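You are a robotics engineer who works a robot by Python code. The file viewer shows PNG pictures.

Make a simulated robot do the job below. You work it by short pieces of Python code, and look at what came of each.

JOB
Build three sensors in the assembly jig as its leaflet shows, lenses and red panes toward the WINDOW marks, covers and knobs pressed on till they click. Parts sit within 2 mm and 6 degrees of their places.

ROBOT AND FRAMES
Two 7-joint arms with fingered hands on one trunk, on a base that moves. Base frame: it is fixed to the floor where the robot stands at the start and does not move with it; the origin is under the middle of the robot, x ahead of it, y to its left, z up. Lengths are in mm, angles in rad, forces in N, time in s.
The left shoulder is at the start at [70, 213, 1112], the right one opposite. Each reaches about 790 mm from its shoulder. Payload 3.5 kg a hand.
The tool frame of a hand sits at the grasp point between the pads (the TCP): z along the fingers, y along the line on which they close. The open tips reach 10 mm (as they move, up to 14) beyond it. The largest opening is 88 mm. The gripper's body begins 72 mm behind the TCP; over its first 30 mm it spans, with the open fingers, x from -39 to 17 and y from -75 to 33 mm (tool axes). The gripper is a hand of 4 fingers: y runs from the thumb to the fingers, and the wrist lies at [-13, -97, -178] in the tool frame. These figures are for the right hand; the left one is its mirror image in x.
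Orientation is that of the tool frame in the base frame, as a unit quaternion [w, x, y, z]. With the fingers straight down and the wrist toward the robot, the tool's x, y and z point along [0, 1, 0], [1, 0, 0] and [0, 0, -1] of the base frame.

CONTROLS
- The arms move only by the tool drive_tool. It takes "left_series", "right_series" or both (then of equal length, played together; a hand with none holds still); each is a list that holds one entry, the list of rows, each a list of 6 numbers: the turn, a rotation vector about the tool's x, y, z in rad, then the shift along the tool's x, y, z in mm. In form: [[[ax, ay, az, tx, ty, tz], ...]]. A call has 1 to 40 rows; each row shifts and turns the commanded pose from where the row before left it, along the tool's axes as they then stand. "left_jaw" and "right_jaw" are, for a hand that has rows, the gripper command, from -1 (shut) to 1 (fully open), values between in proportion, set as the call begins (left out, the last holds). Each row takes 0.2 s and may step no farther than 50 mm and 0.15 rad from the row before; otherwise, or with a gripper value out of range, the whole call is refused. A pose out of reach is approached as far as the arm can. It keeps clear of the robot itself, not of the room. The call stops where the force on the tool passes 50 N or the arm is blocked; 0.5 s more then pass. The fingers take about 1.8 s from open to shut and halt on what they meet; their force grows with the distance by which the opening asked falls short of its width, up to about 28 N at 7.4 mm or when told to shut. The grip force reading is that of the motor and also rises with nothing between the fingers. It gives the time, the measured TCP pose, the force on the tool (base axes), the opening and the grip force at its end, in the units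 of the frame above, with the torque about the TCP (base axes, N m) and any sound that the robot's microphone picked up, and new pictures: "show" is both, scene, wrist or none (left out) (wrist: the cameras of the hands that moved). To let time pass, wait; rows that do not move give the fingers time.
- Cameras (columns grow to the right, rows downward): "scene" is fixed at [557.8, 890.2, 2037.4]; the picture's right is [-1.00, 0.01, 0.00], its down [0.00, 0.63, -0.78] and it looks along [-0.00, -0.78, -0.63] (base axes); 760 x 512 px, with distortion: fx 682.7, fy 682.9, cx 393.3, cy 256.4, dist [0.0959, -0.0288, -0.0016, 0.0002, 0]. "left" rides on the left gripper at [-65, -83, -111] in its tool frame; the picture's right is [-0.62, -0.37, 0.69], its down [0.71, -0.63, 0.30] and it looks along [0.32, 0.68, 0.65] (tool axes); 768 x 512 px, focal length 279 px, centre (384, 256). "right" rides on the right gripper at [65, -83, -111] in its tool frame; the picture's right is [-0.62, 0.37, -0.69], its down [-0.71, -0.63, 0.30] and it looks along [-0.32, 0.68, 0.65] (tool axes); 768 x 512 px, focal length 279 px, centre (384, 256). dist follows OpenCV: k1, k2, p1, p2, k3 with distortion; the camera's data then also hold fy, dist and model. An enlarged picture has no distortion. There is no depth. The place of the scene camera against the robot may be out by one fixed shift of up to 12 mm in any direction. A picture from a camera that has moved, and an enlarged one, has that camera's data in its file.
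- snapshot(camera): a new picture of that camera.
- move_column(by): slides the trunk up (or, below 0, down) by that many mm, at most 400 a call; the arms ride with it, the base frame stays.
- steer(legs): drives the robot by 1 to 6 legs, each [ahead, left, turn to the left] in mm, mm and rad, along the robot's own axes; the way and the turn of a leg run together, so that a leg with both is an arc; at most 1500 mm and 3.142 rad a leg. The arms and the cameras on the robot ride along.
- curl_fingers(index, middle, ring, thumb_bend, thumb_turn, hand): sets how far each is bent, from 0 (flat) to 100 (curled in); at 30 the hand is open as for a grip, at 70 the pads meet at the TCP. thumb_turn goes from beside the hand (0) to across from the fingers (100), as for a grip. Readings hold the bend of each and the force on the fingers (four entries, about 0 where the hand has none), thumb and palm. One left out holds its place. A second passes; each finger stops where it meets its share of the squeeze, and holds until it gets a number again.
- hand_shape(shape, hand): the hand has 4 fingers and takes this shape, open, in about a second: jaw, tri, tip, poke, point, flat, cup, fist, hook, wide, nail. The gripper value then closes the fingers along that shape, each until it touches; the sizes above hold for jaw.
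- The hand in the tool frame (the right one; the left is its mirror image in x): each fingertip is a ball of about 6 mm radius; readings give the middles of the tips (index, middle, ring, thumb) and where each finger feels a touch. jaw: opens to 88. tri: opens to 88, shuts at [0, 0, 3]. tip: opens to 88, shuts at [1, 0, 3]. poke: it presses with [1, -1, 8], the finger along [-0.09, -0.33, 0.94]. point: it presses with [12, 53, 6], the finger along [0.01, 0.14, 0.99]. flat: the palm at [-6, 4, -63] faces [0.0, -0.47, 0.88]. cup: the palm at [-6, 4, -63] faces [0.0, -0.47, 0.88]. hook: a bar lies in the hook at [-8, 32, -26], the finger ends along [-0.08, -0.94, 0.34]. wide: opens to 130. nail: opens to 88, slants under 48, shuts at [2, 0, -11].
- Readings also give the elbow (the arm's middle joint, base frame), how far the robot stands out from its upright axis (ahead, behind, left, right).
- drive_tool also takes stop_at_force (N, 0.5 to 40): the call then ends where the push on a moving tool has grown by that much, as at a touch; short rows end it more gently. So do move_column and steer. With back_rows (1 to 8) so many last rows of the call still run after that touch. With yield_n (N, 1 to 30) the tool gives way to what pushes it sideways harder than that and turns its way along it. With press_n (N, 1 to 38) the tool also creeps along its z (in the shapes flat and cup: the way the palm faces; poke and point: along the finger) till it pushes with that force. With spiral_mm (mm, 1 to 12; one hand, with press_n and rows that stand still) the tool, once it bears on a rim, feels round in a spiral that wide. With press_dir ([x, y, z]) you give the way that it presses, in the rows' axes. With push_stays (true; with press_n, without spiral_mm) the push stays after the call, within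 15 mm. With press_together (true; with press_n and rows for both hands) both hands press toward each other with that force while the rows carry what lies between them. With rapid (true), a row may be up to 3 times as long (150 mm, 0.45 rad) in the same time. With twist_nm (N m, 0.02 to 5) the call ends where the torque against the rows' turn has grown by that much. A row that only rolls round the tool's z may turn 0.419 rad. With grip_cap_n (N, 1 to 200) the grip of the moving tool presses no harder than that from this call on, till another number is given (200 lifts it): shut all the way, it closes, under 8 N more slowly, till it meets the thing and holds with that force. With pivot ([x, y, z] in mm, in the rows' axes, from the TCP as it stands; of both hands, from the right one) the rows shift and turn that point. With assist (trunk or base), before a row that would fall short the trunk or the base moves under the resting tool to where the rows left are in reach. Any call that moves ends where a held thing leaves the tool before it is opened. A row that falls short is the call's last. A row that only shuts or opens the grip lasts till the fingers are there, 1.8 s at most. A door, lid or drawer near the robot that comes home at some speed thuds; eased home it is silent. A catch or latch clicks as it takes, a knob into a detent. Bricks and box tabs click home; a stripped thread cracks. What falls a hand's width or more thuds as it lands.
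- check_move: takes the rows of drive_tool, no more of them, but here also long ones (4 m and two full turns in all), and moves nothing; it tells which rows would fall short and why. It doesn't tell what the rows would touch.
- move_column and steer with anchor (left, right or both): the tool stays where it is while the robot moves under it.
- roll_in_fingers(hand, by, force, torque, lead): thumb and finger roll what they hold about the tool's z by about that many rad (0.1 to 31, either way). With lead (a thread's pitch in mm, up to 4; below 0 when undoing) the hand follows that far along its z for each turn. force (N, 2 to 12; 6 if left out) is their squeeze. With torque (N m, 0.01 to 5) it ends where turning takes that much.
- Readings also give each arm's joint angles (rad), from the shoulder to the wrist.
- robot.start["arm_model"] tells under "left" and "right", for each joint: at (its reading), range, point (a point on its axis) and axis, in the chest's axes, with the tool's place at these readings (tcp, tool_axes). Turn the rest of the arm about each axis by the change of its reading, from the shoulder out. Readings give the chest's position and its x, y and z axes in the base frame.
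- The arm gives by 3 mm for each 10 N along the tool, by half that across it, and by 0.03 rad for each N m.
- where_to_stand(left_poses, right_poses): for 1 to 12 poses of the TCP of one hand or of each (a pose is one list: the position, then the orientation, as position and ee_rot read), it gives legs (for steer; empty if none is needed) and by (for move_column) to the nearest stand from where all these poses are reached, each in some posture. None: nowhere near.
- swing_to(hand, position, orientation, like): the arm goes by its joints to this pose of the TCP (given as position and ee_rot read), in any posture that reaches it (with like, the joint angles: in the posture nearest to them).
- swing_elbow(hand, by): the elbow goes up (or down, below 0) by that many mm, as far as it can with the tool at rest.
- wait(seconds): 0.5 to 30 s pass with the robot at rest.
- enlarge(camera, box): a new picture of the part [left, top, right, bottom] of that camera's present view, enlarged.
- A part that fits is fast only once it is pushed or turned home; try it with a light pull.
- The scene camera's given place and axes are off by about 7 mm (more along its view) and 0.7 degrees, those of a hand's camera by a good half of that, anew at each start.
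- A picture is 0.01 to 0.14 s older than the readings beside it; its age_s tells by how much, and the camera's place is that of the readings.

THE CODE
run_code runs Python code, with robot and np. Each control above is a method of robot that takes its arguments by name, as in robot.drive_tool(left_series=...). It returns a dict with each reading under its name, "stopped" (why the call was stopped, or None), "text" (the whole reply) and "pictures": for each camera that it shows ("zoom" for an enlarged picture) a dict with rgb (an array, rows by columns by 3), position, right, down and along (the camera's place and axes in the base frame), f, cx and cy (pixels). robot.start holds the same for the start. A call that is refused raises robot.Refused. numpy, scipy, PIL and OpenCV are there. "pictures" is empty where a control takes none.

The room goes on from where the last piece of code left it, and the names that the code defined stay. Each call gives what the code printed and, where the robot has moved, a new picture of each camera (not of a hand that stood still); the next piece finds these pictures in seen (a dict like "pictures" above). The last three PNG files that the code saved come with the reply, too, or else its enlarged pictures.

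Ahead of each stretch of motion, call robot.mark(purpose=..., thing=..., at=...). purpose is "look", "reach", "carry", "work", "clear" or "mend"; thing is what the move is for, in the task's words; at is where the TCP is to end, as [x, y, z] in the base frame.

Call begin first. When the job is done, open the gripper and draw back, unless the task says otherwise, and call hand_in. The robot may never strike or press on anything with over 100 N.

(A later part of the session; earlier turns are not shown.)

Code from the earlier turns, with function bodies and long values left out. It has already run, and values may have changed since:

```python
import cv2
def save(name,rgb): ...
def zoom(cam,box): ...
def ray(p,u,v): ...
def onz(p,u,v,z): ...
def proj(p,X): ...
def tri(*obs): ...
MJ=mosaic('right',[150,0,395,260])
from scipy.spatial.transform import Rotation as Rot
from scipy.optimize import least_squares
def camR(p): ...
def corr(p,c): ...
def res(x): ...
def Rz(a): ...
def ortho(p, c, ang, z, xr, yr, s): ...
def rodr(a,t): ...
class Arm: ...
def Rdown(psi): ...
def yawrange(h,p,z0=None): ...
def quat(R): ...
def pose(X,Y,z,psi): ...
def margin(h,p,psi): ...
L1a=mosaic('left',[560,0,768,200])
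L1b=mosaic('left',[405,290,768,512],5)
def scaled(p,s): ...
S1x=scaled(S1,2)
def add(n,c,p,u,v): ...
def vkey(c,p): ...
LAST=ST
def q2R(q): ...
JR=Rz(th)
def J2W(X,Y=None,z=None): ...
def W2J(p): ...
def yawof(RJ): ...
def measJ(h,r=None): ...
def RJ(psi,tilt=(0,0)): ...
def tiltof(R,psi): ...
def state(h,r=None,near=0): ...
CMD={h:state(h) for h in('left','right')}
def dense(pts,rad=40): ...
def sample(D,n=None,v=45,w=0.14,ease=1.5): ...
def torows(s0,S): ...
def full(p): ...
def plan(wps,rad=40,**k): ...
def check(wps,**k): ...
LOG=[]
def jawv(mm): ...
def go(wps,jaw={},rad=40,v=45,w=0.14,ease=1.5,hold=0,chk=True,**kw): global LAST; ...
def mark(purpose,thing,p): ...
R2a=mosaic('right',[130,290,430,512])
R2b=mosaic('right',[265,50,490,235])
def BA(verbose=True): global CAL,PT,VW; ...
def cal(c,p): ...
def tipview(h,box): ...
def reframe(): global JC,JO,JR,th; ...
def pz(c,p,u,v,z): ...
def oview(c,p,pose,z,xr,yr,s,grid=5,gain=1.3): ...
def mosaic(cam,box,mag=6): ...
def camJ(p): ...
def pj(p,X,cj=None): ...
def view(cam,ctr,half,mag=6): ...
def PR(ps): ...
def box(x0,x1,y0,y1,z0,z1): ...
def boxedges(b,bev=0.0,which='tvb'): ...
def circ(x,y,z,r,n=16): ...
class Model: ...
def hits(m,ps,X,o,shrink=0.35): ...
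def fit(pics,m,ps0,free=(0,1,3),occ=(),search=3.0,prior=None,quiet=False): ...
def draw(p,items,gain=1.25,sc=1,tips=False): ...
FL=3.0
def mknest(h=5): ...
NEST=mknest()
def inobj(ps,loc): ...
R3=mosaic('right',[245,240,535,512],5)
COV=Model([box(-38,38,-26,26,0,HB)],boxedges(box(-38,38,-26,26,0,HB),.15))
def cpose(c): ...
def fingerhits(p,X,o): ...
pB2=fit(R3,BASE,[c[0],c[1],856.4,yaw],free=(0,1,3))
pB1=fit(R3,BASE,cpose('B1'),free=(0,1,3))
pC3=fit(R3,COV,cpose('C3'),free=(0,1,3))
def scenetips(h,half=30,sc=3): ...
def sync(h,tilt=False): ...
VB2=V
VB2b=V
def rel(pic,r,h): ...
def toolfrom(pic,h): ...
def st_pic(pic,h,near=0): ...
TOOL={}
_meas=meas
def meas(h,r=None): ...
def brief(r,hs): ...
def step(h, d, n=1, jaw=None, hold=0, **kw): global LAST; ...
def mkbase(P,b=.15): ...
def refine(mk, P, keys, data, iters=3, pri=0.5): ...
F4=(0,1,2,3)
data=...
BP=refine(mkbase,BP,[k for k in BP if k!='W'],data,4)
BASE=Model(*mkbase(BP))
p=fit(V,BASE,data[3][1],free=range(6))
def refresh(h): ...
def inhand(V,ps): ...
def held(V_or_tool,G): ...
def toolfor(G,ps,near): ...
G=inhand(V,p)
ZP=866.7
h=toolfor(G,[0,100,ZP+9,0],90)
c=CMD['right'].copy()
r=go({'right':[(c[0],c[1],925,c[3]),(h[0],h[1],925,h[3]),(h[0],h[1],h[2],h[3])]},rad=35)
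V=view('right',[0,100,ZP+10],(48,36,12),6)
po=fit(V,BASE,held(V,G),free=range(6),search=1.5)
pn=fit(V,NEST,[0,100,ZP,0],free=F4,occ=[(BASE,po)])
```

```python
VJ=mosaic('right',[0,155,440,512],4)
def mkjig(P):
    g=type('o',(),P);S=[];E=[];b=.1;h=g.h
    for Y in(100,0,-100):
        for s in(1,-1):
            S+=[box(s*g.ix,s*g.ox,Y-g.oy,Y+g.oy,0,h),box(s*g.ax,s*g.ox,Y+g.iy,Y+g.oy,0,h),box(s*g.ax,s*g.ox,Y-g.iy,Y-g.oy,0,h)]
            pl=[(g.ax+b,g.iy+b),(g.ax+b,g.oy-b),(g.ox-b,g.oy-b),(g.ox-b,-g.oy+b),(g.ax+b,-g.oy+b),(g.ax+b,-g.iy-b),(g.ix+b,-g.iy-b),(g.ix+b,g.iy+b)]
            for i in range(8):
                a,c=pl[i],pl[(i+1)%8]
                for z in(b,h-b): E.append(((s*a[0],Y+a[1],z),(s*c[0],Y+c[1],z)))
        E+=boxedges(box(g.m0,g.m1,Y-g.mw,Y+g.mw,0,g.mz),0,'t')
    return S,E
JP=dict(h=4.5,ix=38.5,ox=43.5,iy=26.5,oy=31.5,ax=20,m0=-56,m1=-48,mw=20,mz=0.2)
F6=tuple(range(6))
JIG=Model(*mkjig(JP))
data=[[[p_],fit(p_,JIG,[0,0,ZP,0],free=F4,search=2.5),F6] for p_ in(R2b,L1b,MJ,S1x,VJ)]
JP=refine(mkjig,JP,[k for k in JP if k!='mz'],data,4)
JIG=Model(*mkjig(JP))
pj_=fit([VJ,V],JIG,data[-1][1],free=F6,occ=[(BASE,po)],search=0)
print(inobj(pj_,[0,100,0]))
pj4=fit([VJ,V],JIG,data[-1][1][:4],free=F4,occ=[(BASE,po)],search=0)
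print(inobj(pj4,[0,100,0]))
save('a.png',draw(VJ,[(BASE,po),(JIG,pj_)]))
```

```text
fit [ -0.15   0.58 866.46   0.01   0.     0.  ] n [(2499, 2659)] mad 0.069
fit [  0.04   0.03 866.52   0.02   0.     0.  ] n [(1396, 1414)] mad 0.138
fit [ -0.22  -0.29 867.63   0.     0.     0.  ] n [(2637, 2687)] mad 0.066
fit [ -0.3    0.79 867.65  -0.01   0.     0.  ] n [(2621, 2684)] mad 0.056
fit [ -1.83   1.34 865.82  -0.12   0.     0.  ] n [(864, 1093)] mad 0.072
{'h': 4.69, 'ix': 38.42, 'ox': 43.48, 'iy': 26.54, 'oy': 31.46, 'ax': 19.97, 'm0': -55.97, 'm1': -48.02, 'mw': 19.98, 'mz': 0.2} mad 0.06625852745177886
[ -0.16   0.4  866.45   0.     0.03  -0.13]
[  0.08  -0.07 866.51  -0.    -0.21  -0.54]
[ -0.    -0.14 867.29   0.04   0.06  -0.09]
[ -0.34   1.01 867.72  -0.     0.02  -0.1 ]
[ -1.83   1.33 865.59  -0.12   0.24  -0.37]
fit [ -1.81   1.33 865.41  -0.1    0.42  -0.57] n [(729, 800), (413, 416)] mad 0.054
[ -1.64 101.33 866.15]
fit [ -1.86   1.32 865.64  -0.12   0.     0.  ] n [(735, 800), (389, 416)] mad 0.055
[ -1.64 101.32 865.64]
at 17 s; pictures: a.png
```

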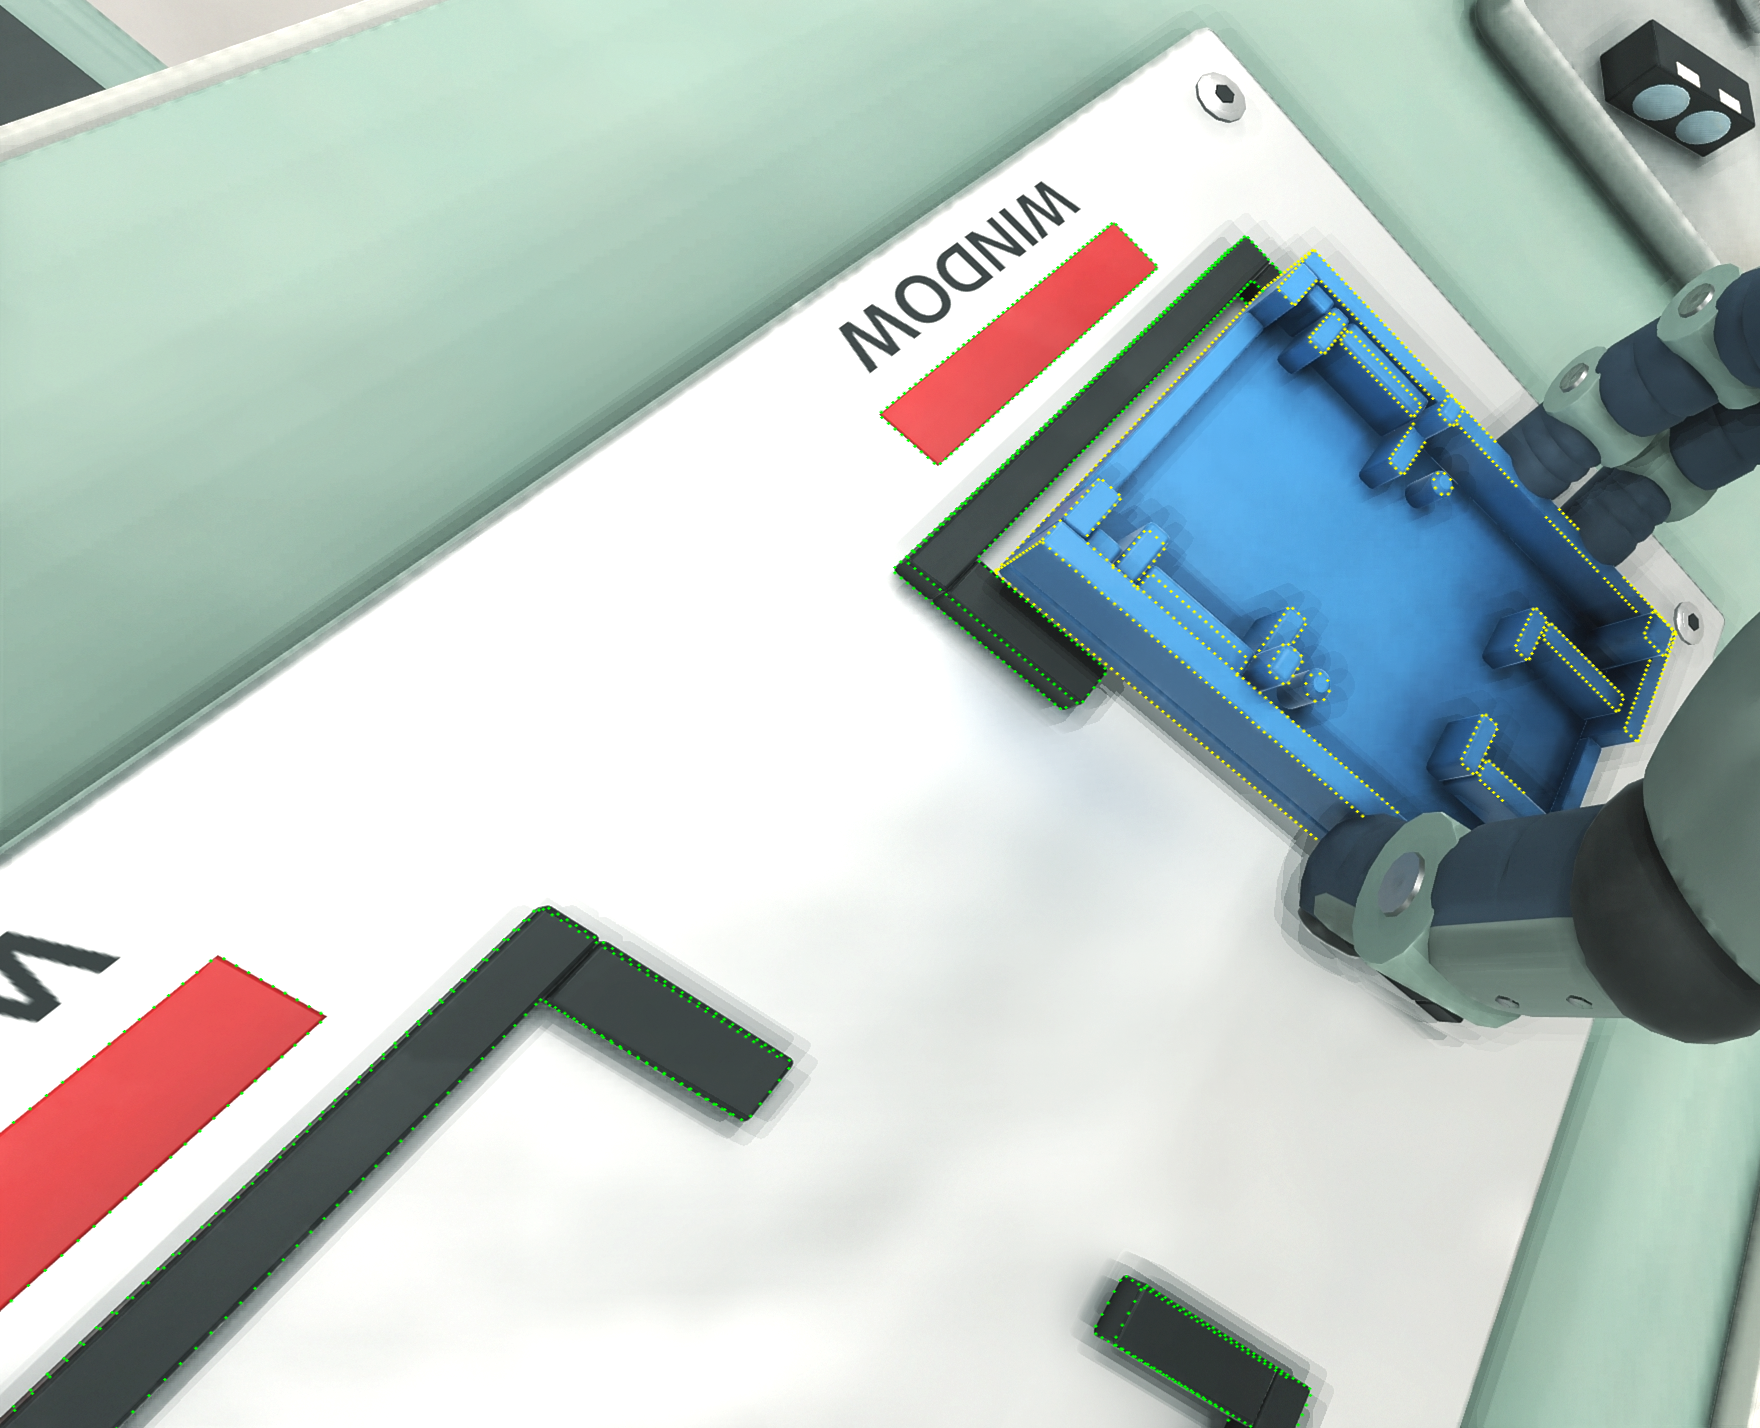

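```python
def delta(h,V,po,tgt):
    G=inhand(V,po); near=CMD[h][3]; return toolfor(G,full(np.array(tgt,float)),near)-toolfor(G,po,near)
def lookplace(h,model,G,Y,half=(58,38,12),zc=10,free=F6,extra=(),search=1.0):
    V=view(h,[-8,Y,ZP+zc],half,6)
    po=fit(V,model,held(V,G),free=free,search=search)
    pg=fit(V,JIG,[0,0,ZP,0],free=F4,occ=[(model,po)]+list(extra),search=3)
    return V,po,pg
tg=np.r_[inobj(pj4,[0,100,6.2]),pj4[3]]
d=delta('right',V,po,tg);print(d); G=inhand(V,po)
r=step('right',d,2)
V,po,pg=lookplace('right',BASE,G,100)
print('off',po[:3]-inobj(pg,[0,100,0]),po[3]-pg[3])
save('a.png',draw(V,[(BASE,po),(JIG,pg)]))
```

```text
[-0.38  2.46 -4.78 -0.34 -0.34  1.46]
right t=18.1 at [  8.87 102.18 885.17  89.92  -0.37   1.4 ] err [-2.48 -1.46  1.14  0.35 -0.03 -0.06] F [-0.86  0.51 -0.7 ] gap 46.0 grip 12.2 ff [5.9, 5.1, 0.1, 0.0, 10.9, 0.1]
fit [ -2.79 101.22 872.38   0.24   0.15  -0.26] n [(739, 791)] mad 0.051
fit [ -1.8    1.03 866.04  -0.02   0.     0.  ] n [(425, 455)] mad 0.064
off [-1.02  0.19  6.34] 0.2541378123624758
at 18 s; pictures: scene, right, a.png
```

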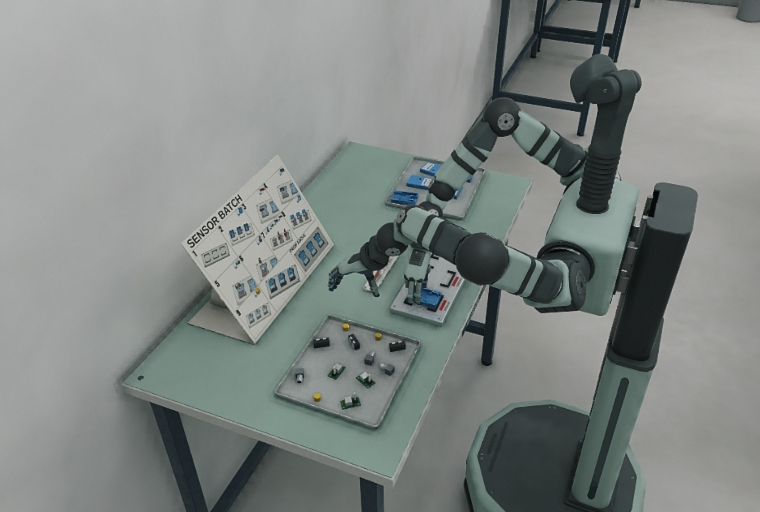

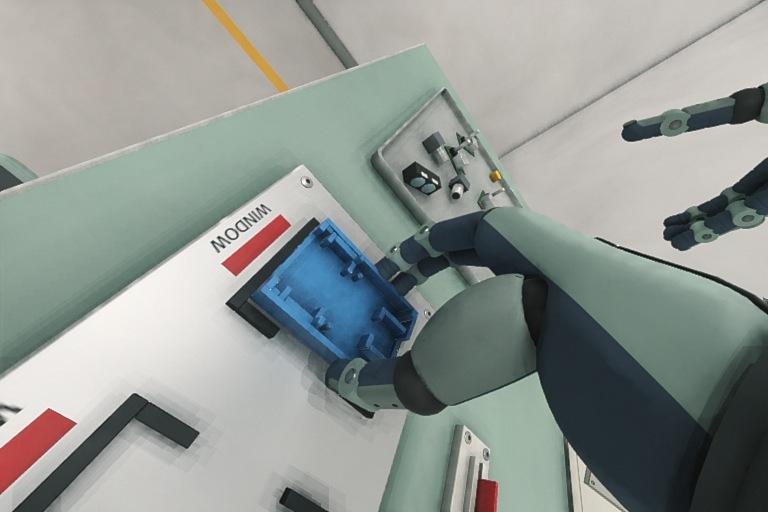

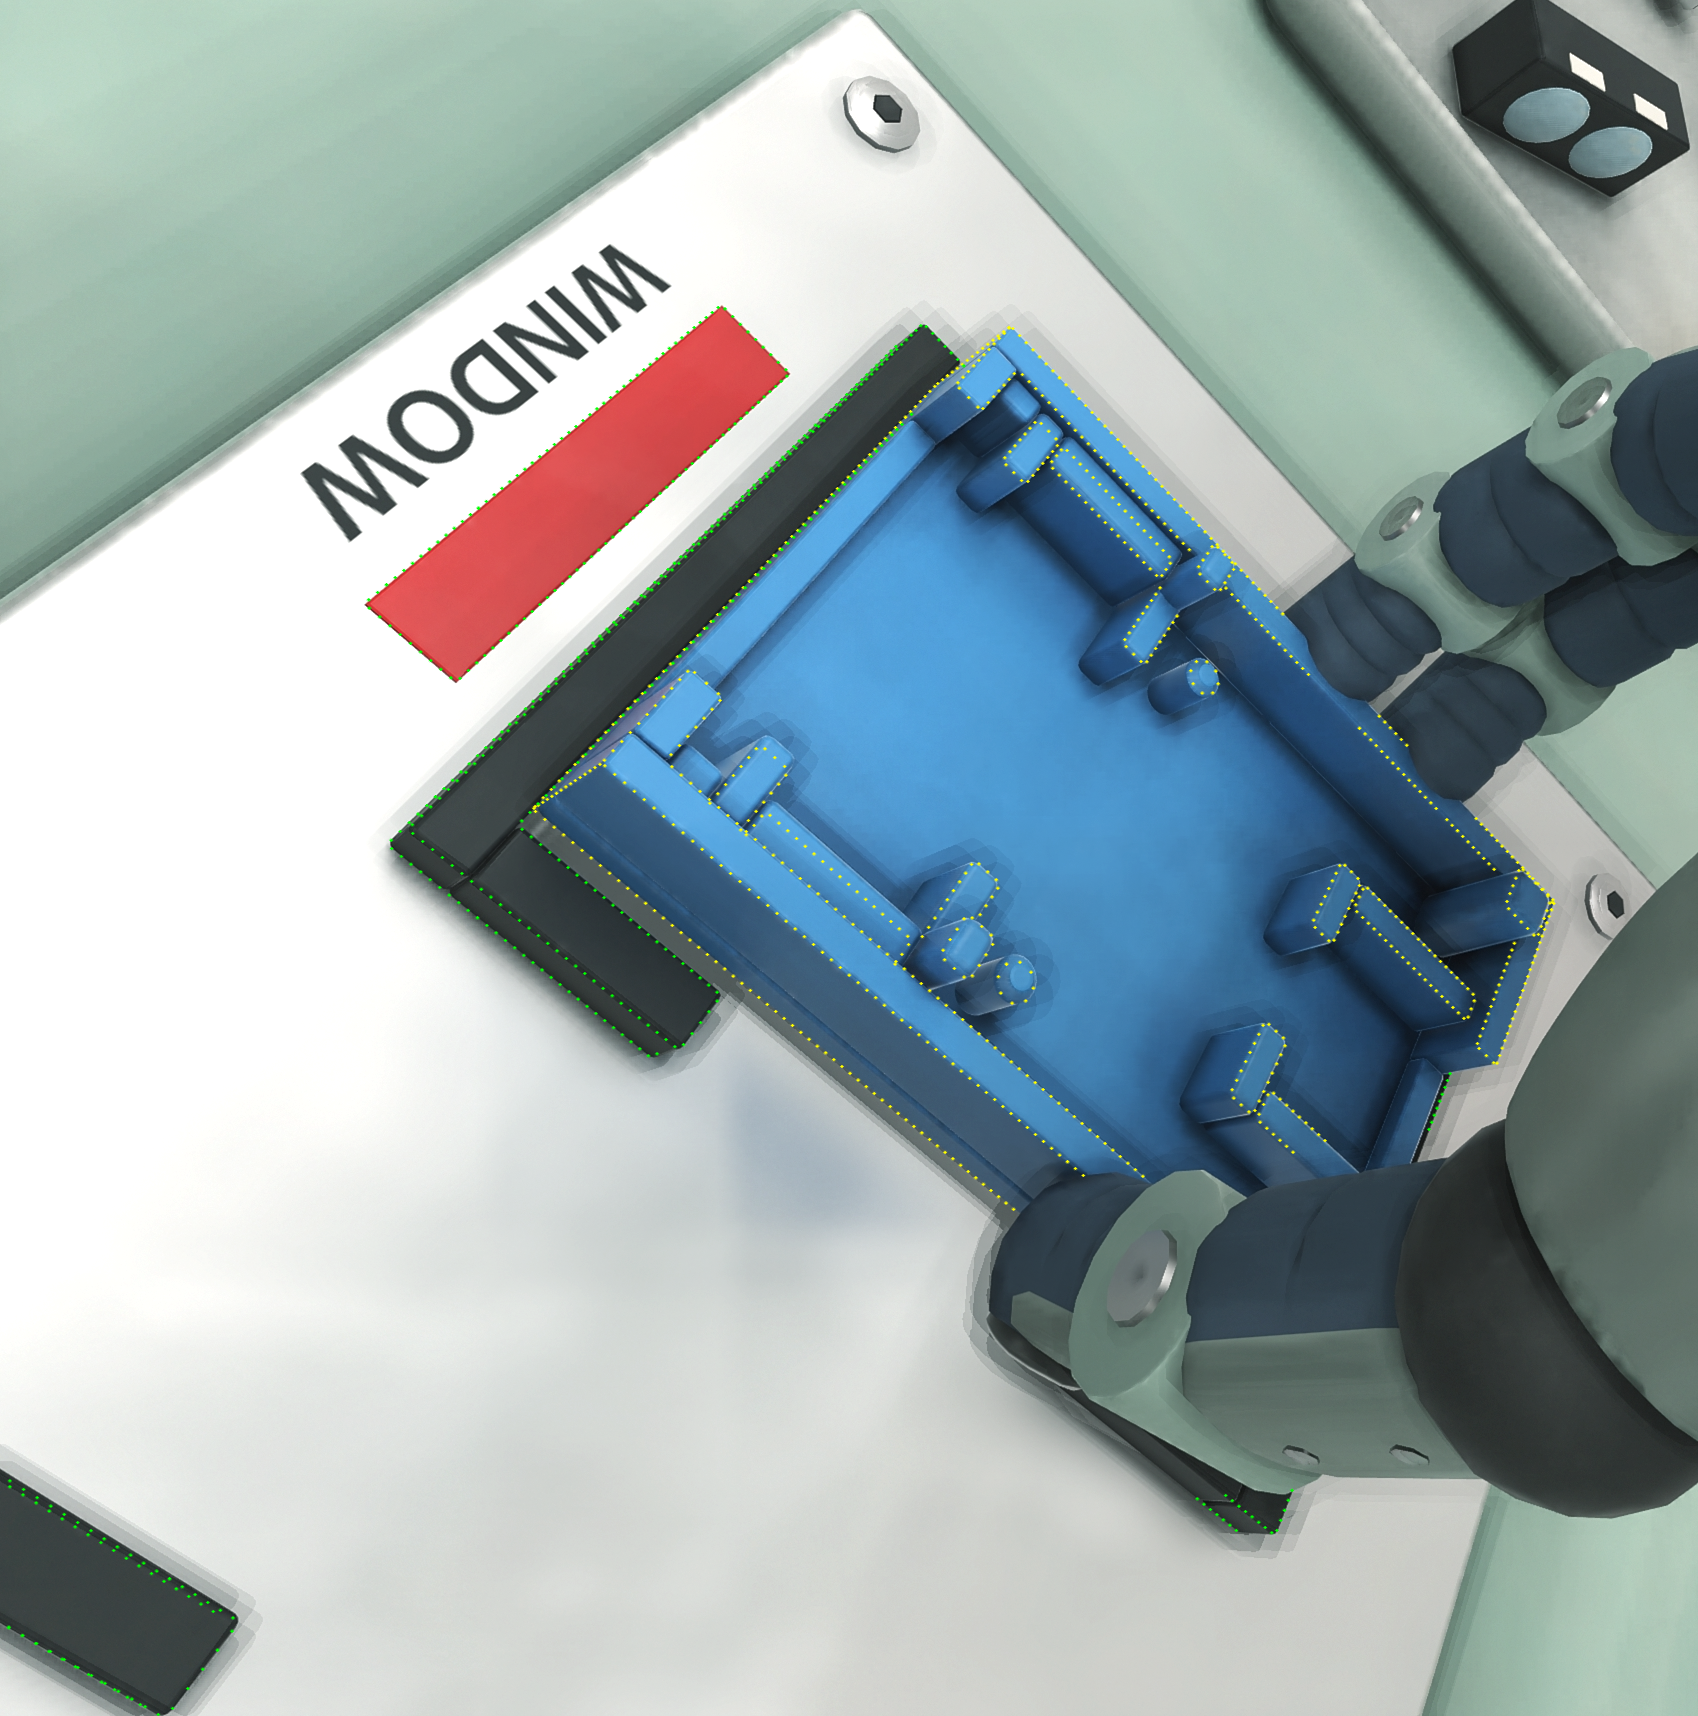

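```python
d=delta('right',V,po,np.r_[inobj(pg,[0,100,5.7]),pg[3],po[4],po[5]]);print(d); G=inhand(V,po)
r=step('right',d,1,hold=1)
V,po,pg=lookplace('right',BASE,G,100)
off=po[:3]-inobj(pg,[0,100,0]);print('off',off,po[3]-pg[3])
if np.abs(off[:2]).max()<.35 and abs(po[3]-pg[3])<.4:
    r=step('right',[0,0,-off[2]-.5],4,stop_at_force=3)
    V,po,pg=lookplace('right',BASE,G,100)
    off=po[:3]-inobj(pg,[0,100,0]);print('off',off,po[3]-pg[3])
save('a.png',cv2.resize(draw(V,[(BASE,po),(JIG,pg)]),None,fx=.6,fy=.6,interpolation=cv2.INTER_AREA))
```

```text
[ 1.02 -0.24 -0.64 -0.25 -0.    0.  ]
right t=19.1 at [  9.86 101.77 885.73  89.36  -0.36   1.43] err [-2.52 -1.63  2.33  0.04 -0.03 -0.03] F [ 0.36 -0.61 -0.5 ] gap 46.0 grip 11.8 ff [5.8, 5.1, 0.0, 0.0, 10.9, 0.0]
fit [ -1.82 100.93 872.93  -0.32   0.15  -0.23] n [(734, 790)] mad 0.051
fit [ -1.76   1.3  866.75  -0.08   0.     0.  ] n [(496, 515)] mad 0.056
off [-0.2  -0.37  6.19] -0.23901286958888043
at 19 s; pictures: scene, a.png
```

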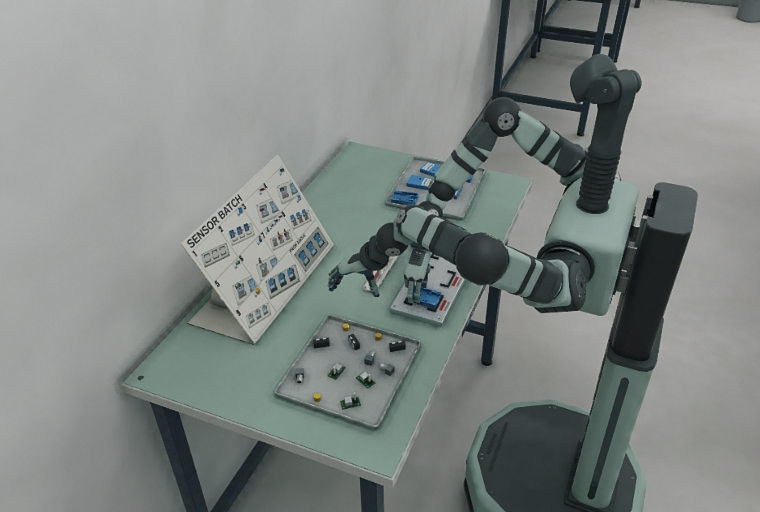

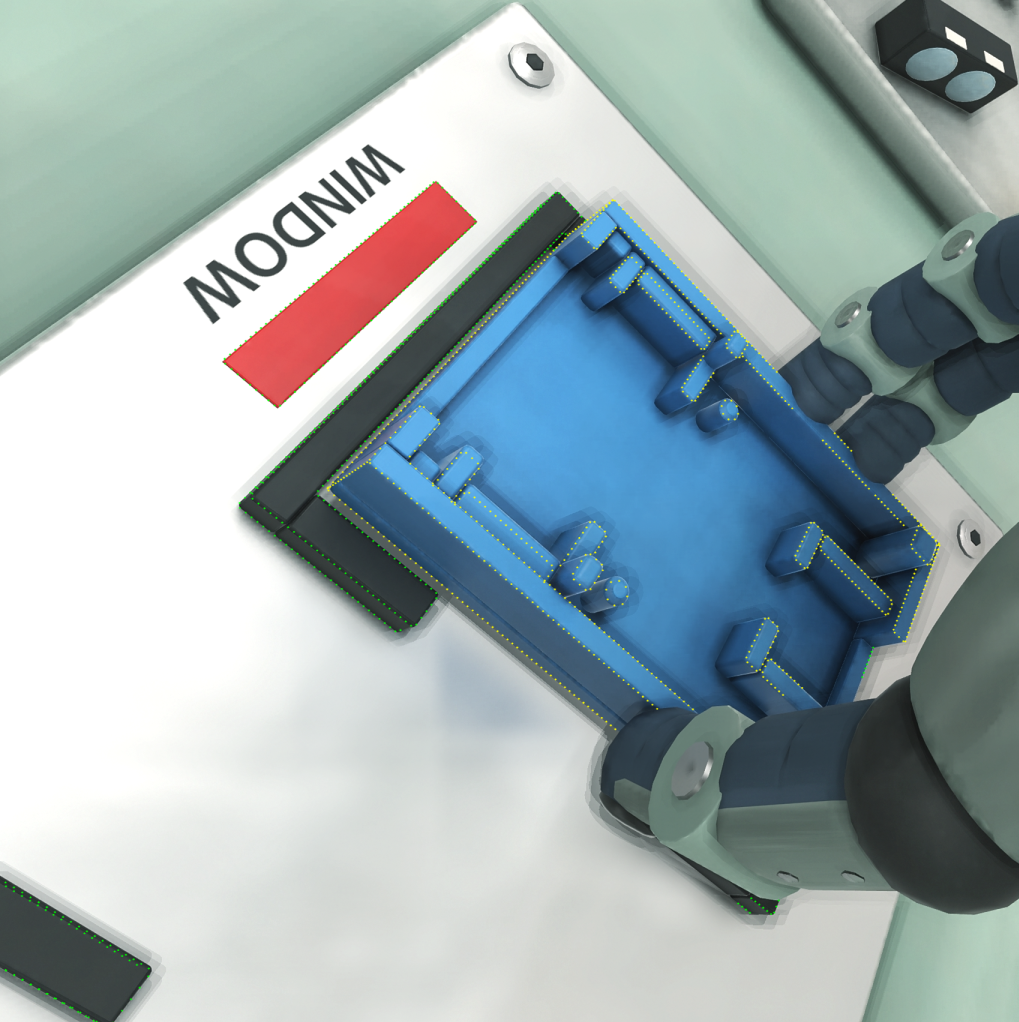

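```python
def insert(h,corr_,depth,first=0.6,dz=1.5,F=3,**kw):
    global LAST
    c=full(np.array(corr_,float)); c[2]=0; n=max(1,int(np.ceil((depth-first)/dz)))
    S=[CMD[h]+c+[0,0,-z,0,0,0] for z in np.r_[first,np.linspace(first,depth,n+1)[1:]]]
    before=state(h,None,CMD[h][3]); c0=CMD[h].copy()
    r=robot.drive_tool(**{h+'_series':[torows(CMD[h],S)]},stop_at_force=F,**kw); LAST=r; CMD[h]=S[-1]; brief(r,[h])
    print('moved',state(h,None,CMD[h][3])-before); LOG.append(({h:[CMD[h].copy()]},r)); return r
r=insert('right',[.2,.35,0,.15],7.0)
V,po,pg=lookplace('right',BASE,G,100)
off=po[:3]-inobj(pg,[0,100,0]);print('off',off,po[3]-pg[3])
def small(im,s=.6): return cv2.resize(im,None,fx=s,fy=s,interpolation=cv2.INTER_AREA)
save('a.png',small(draw(V,[(BASE,po),(JIG,pg)])))
```

```text
right t=20.9 at [  9.59 101.24 879.88  89.43  -0.33   1.52] err [-2.99 -2.5   3.49 -0.04  0.01  0.06] F [ 0.46  0.73 -0.5 ] gap 46.0 grip 12.4 ff [6.2, 5.9, 0.0, 0.0, 11.5, 0.1]
STOPPED stopped in row 6 (right hand): the force on the tool changed by as much as was asked; the commanded pose now lies on the row's line, as far along as the tool got
stopped in row 6 (right hand): the force on the tool changed by as much as was asked; the commanded pose now lies on the row's line, as far along as the tool got
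moved [-0.27 -0.53 -5.85  0.07  0.03  0.09]
fit [ -1.89 100.13 867.01  -0.12   0.29  -0.61] n [(663, 780)] mad 0.055
fit [ -1.43   0.36 865.61  -0.     0.     0.  ] n [(417, 488)] mad 0.060
off [-0.47 -0.23  1.39] -0.11335010782715949
at 21 s; pictures: scene, right, a.png
```

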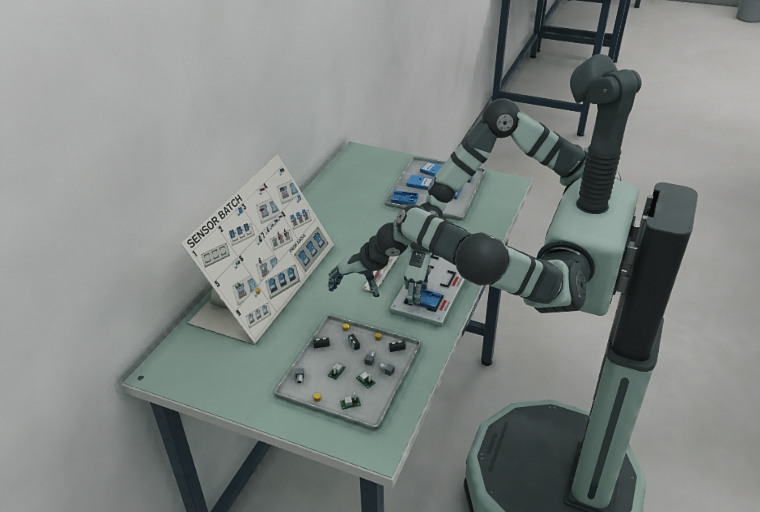

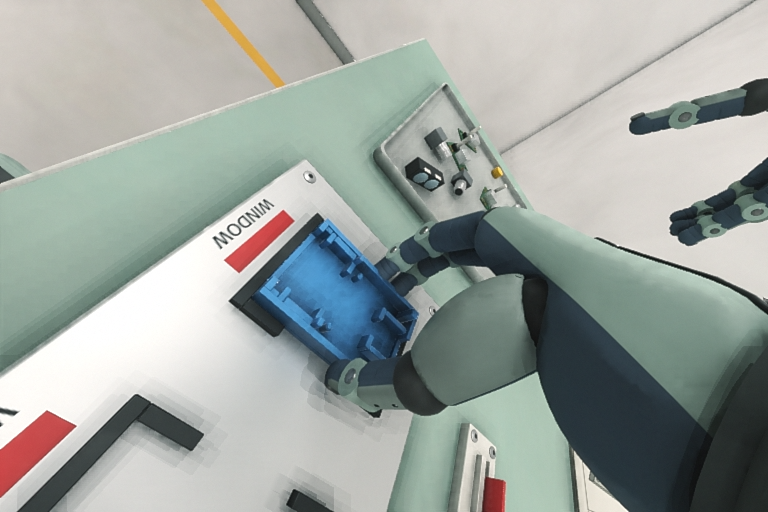

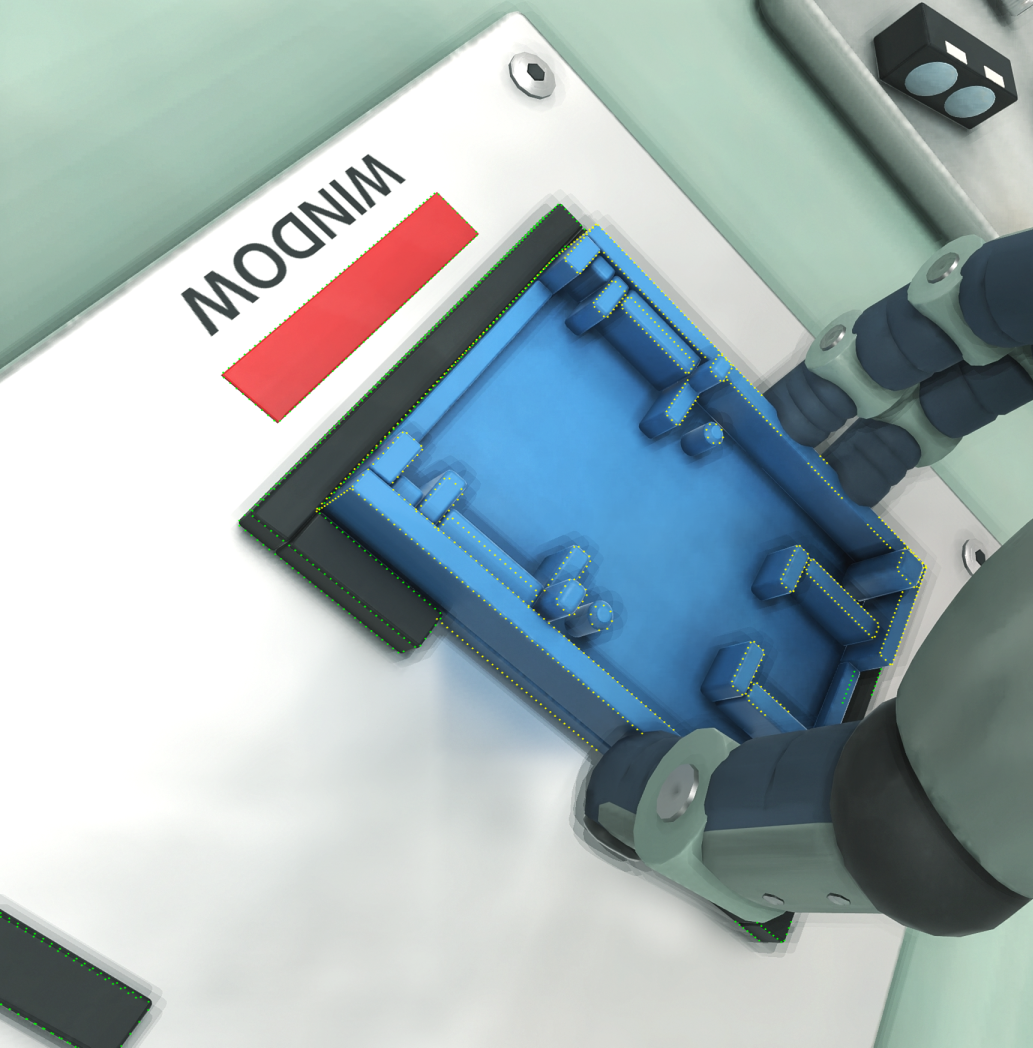

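```python
def release(h,jaw,thing,**kw):
    s=state(h,None,CMD[h][3]); mark('clear',thing,s+[0,0,40,0,0,0]); return step(h,[0,0,0],jaw=jaw,**kw)
release('right',58,'sensor base')
V,po,pg=lookplace('right',BASE,inhand(V,po),100,search=2)
print('off',po[:3]-inobj(pg,[0,100,0]),po[3]-pg[3])
ZF=855.2
sync('right'); c=CMD['right'].copy()
pB1=np.array([218.3,-323.9,ZF,-169.8,0,0])
g=inobj(pB1,[3,0,0])
mark('reach','sensor base',(g[0],g[1],866.7))
r=go({'right':[(c[0],c[1],935,c[3],*c[4:]),(g[0],g[1],935,-79.8),(g[0],g[1],886,-79.8)]},rad=40,jaw={'right':57})
V=view('right',pB1[:3]+[0,0,10],(45,45,10),5)
p=fit(V,BASE,pB1,free=F4)
save('a.png',small(draw(V,[(BASE,p)],tips=True),.8))
```

```text
right t=22.4 at [  9.5  101.22 879.77  89.44  -0.27   1.55] err [-3.08 -2.52  3.37 -0.03  0.07  0.09] F [0.09 0.58 0.2 ] gap 59.7 grip 0.1 ff [0.1, 0.1, 0.0, 0.1, 0.1, 0.1]
fit [ -1.9   99.96 866.06   0.03   0.07   0.06] n [(761, 851)] mad 0.066
fit [ -1.43   0.46 865.71   0.02   0.     0.  ] n [(413, 457)] mad 0.052
off [-0.44 -0.5   0.36] 0.009540591616744108
right t=27.9 at [ 215.46 -321.61  886.84  -79.47    0.3     0.02] err [0.11 2.82 0.84 0.33 0.3  0.02] F [-0.09 -0.58  0.2 ] gap 57.2 grip 0.0 ff [0.1, 0.0, 0.0, 0.0, 0.0, 0.1]
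fit [ 217.96 -324.16  855.59 -169.82    0.      0.  ] n [(736, 830)] mad 0.058
at 28 s; pictures: scene, right, a.png
```

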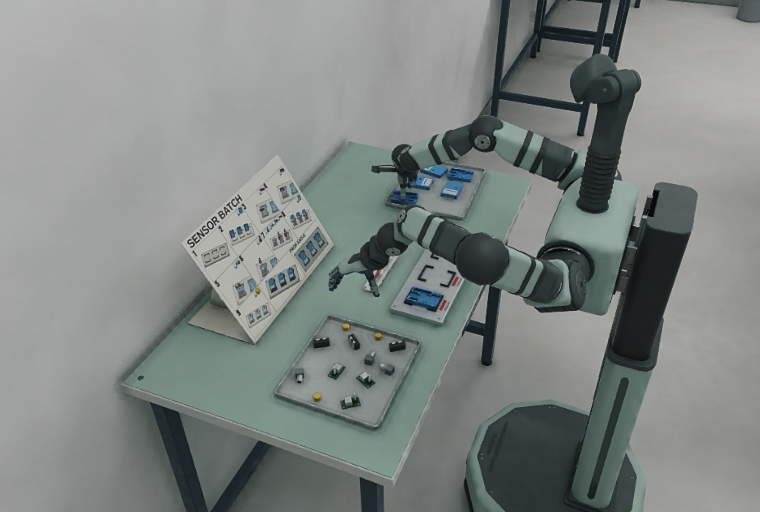

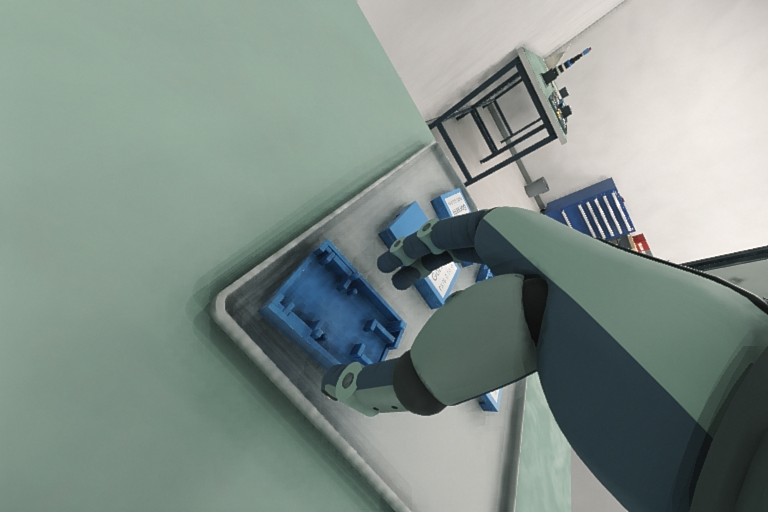

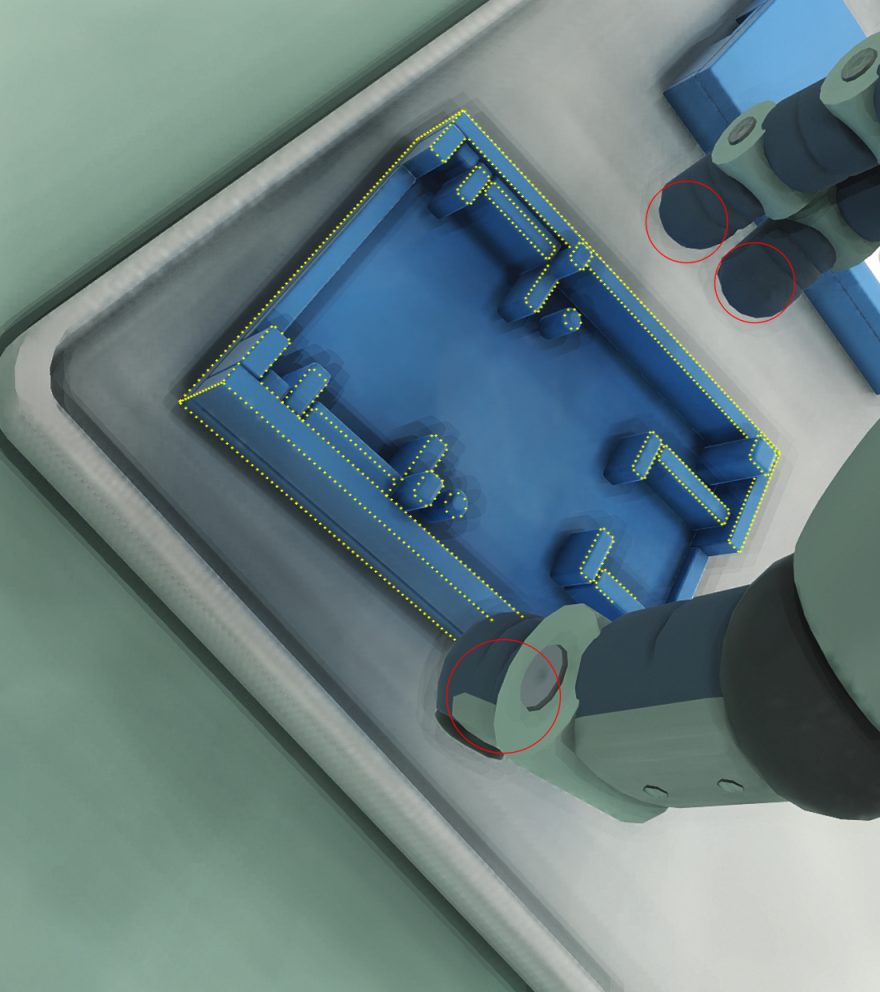

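```python
def vstate(V,near):
    p,R=V['tool']; y=yawof(R); y+=360*round((near-y)/360); return np.r_[p,y,tiltof(R,y)]
def descend(h,V,tgt,F=3,frac=.4,dz=4.5,jaw=None):
    global LAST
    tgt=full(np.array(tgt,float)); d=tgt-vstate(V,tgt[3]); n=max(2,int(np.ceil(max(abs(d[2]),np.linalg.norm(d[:2])/frac*.8)/dz)))
    S=[CMD[h]+d*np.array([a,a,t,a,a,a]) for t in np.arange(1,n+1)/n for a in [min(1,t/frac)]]
    kw={} if jaw is None else {h+'_jaw':jawv(jaw)}
    r=robot.drive_tool(**{h+'_series':[torows(CMD[h],S)]},stop_at_force=F,**kw); LAST=r; CMD[h]=S[-1]; brief(r,[h]); print('want',tgt); return r
def grip(h,N,hold=0):
    r=step(h,[0,0,0],jaw=0,hold=hold,grip_cap_n=N); print(r[h+'_fingertips'],r.get(h+'_touch')); return r
g=inobj(p,[3,0,11.5])
r=descend('right',V,[*g,p[3]+90])
assert not r['stopped']
r=grip('right',10)
V=view('right',p[:3]+[0,0,10],(45,45,10),5)
po=fit(V,BASE,p,free=F6); G=inhand(V,po); print(G[0])
```

```text
right t=29.2 at [ 216.09 -324.34  865.57  -80.02   -0.2     0.02] err [ 1.19  3.17 -0.69  0.13  0.11  0.03] F [ 0.24 -0.33 -1.  ] gap 57.2 grip 0.0 ff [0.1, 0.0, 0.0, 0.0, 0.0, 0.0]
want [ 215.01 -324.69  867.09  -79.82    0.      0.  ]
right t=30.3 at [ 216.34 -325.37  866.74  -79.89   -0.22    0.07] err [1.44 2.14 0.48 0.26 0.09 0.09] F [-0.07 -0.35 -0.1 ] gap 47.6 grip 10.2 ff [2.6, 3.8, 0.0, 0.0, 6.2, 0.1]
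[[6.9, 29.0, 2.5], [-6.8, 29.3, 3.4], [-20.3, -5.9, -47.5], [0.2, -31.4, 2.1]] [[7.1, 24.9, 2.5], [-6.4, 25.2, 3.1], None, [0.4, -27.4, 3.1]]
fit [ 218.44 -324.89  855.48 -169.96   -0.24    0.28] n [(619, 738)] mad 0.059
[ 2.13 -0.14 11.26]
at 30 s; pictures: scene, right, 384_zoom.png, 385_zoom.png, 386_zoom.png
```

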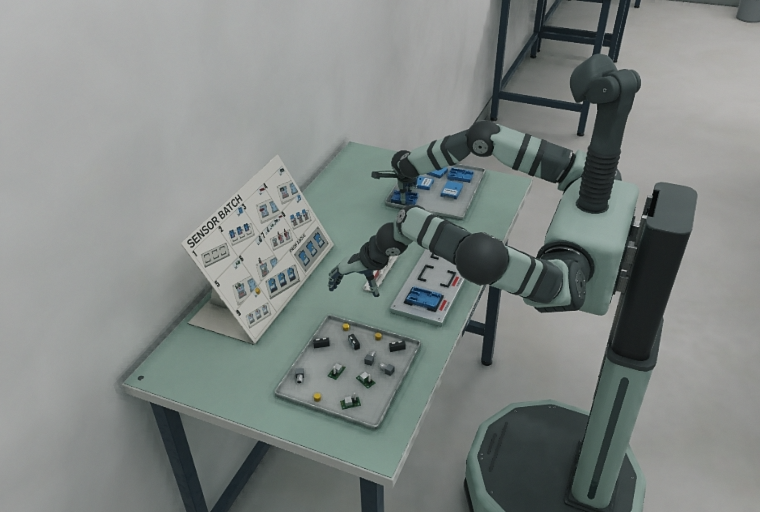

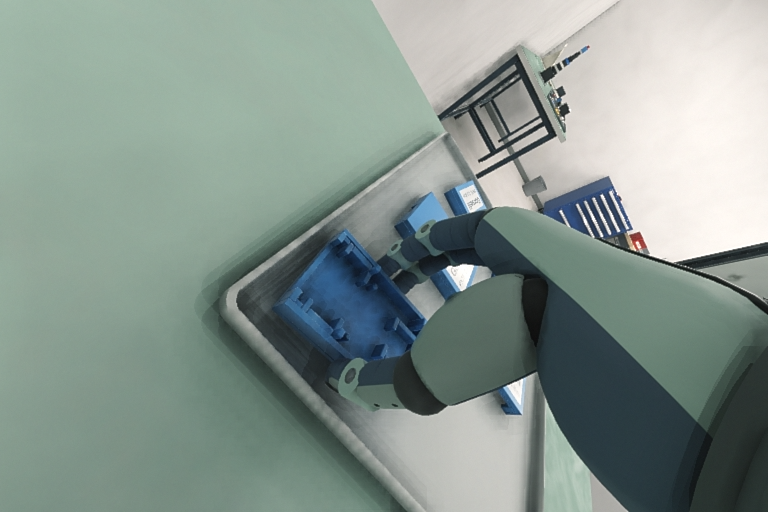

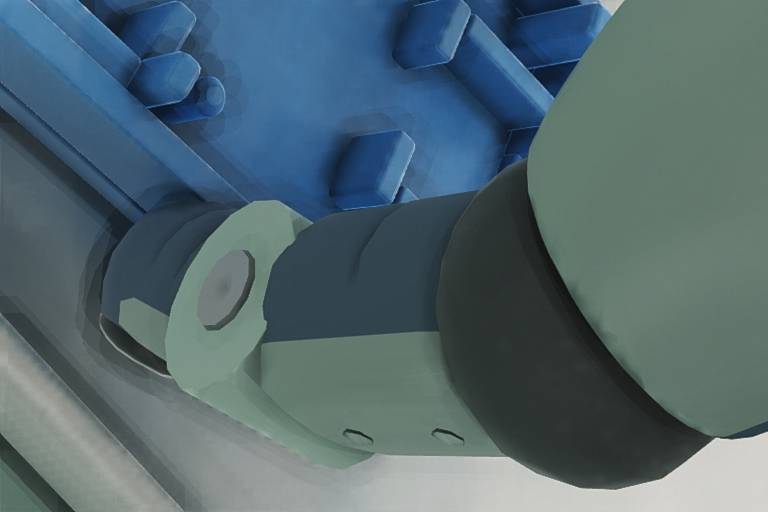

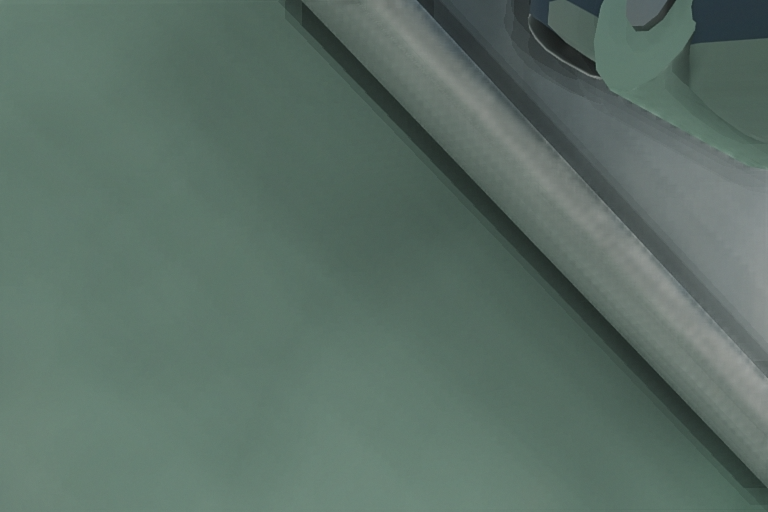

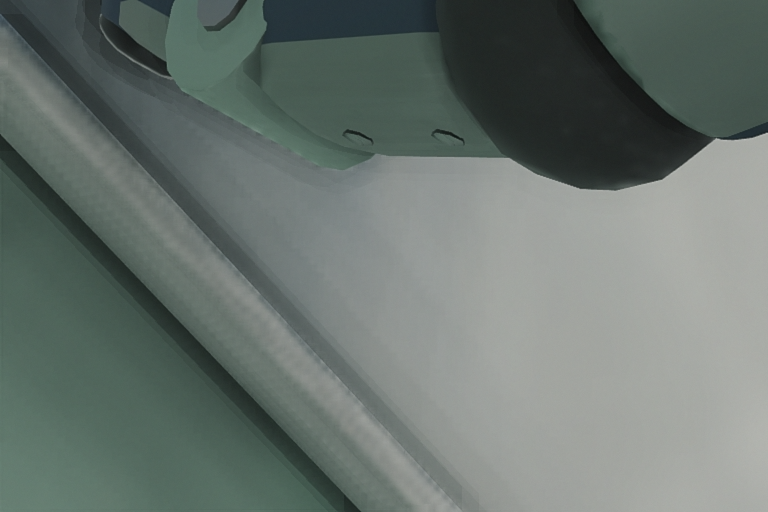

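```python
ZP=866.1
def carry(h,G,ps,near,thing,zfinal,ztop=930,rad=35,via=[],**k):
    t=toolfor(G,full(np.array(ps,float)),near); sync(h); c=CMD[h].copy()
    mark('carry',thing,t+[0,0,zfinal-ps[2],0,0,0])
    return go({h:[(c[0],c[1],ztop,*c[3:])]+via+[(t[0],t[1],ztop,*t[3:]),t]},rad=rad,**k)
def report(po,tg): 
    off=po[:3]-tg[:3]; print('   OFF',off,'yaw',round(po[3]-tg[3],2),'tilt',po[4:]); return off
r=carry('right',G,[-1.2,.8,ZP+10,0],90,'sensor base',ZP)
V,po,pg=lookplace('right',BASE,G,0,search=1.5)
report(po,np.r_[inobj(pg,[0,0,0]),pg[3]])
d=delta('right',V,po,np.r_[inobj(pg,[0,0,6.4]),pg[3]]);print(d); G=inhand(V,po)
r=step('right',d,2)
V,po,pg=lookplace('right',BASE,G,0)
report(po,np.r_[inobj(pg,[0,0,0]),pg[3]])
save('a.png',small(draw(V,[(BASE,po),(JIG,pg)])))
```

```text
right t=35.8 at [  4.22   0.02 885.81  89.95  -0.51   0.03] err [ 3.33 -0.84 -1.56 -0.11 -0.05  0.24] F [ 0.73 -0.46 -0.8 ] gap 45.3 grip 10.3 ff [4.3, 5.3, 0.0, 0.0, 9.5, 0.0]
fit [  2.34  -0.55 874.65   0.33  -0.68   0.76] n [(639, 723)] mad 0.048
fit [ -0.22   0.14 864.92  -0.02   0.     0.  ] n [(838, 902)] mad 0.045
   OFF [ 2.56 -0.69  9.73] yaw 0.35 tilt [-0.68  0.76]
[-2.7   0.55 -3.3  -0.35 -0.68 -0.76]
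right t=36.5 at [  1.17   0.82 884.87  89.77  -1.25  -0.8 ] err [ 2.98 -0.58  0.8   0.06 -0.11  0.17] F [-0.8  0.1 -0.7] gap 45.7 grip 9.6 ff [4.3, 5.1, 0.0, 0.1, 9.5, 0.0]
fit [ -0.4    0.21 873.51   0.     0.87  -0.25] n [(646, 726)] mad 0.054
fit [ -0.36   1.28 866.26  -0.15   0.     0.  ] n [(781, 837)] mad 0.045
   OFF [-0.05 -1.07  7.25] yaw 0.15 tilt [ 0.87 -0.25]
at 36 s; pictures: scene, right, a.png
```

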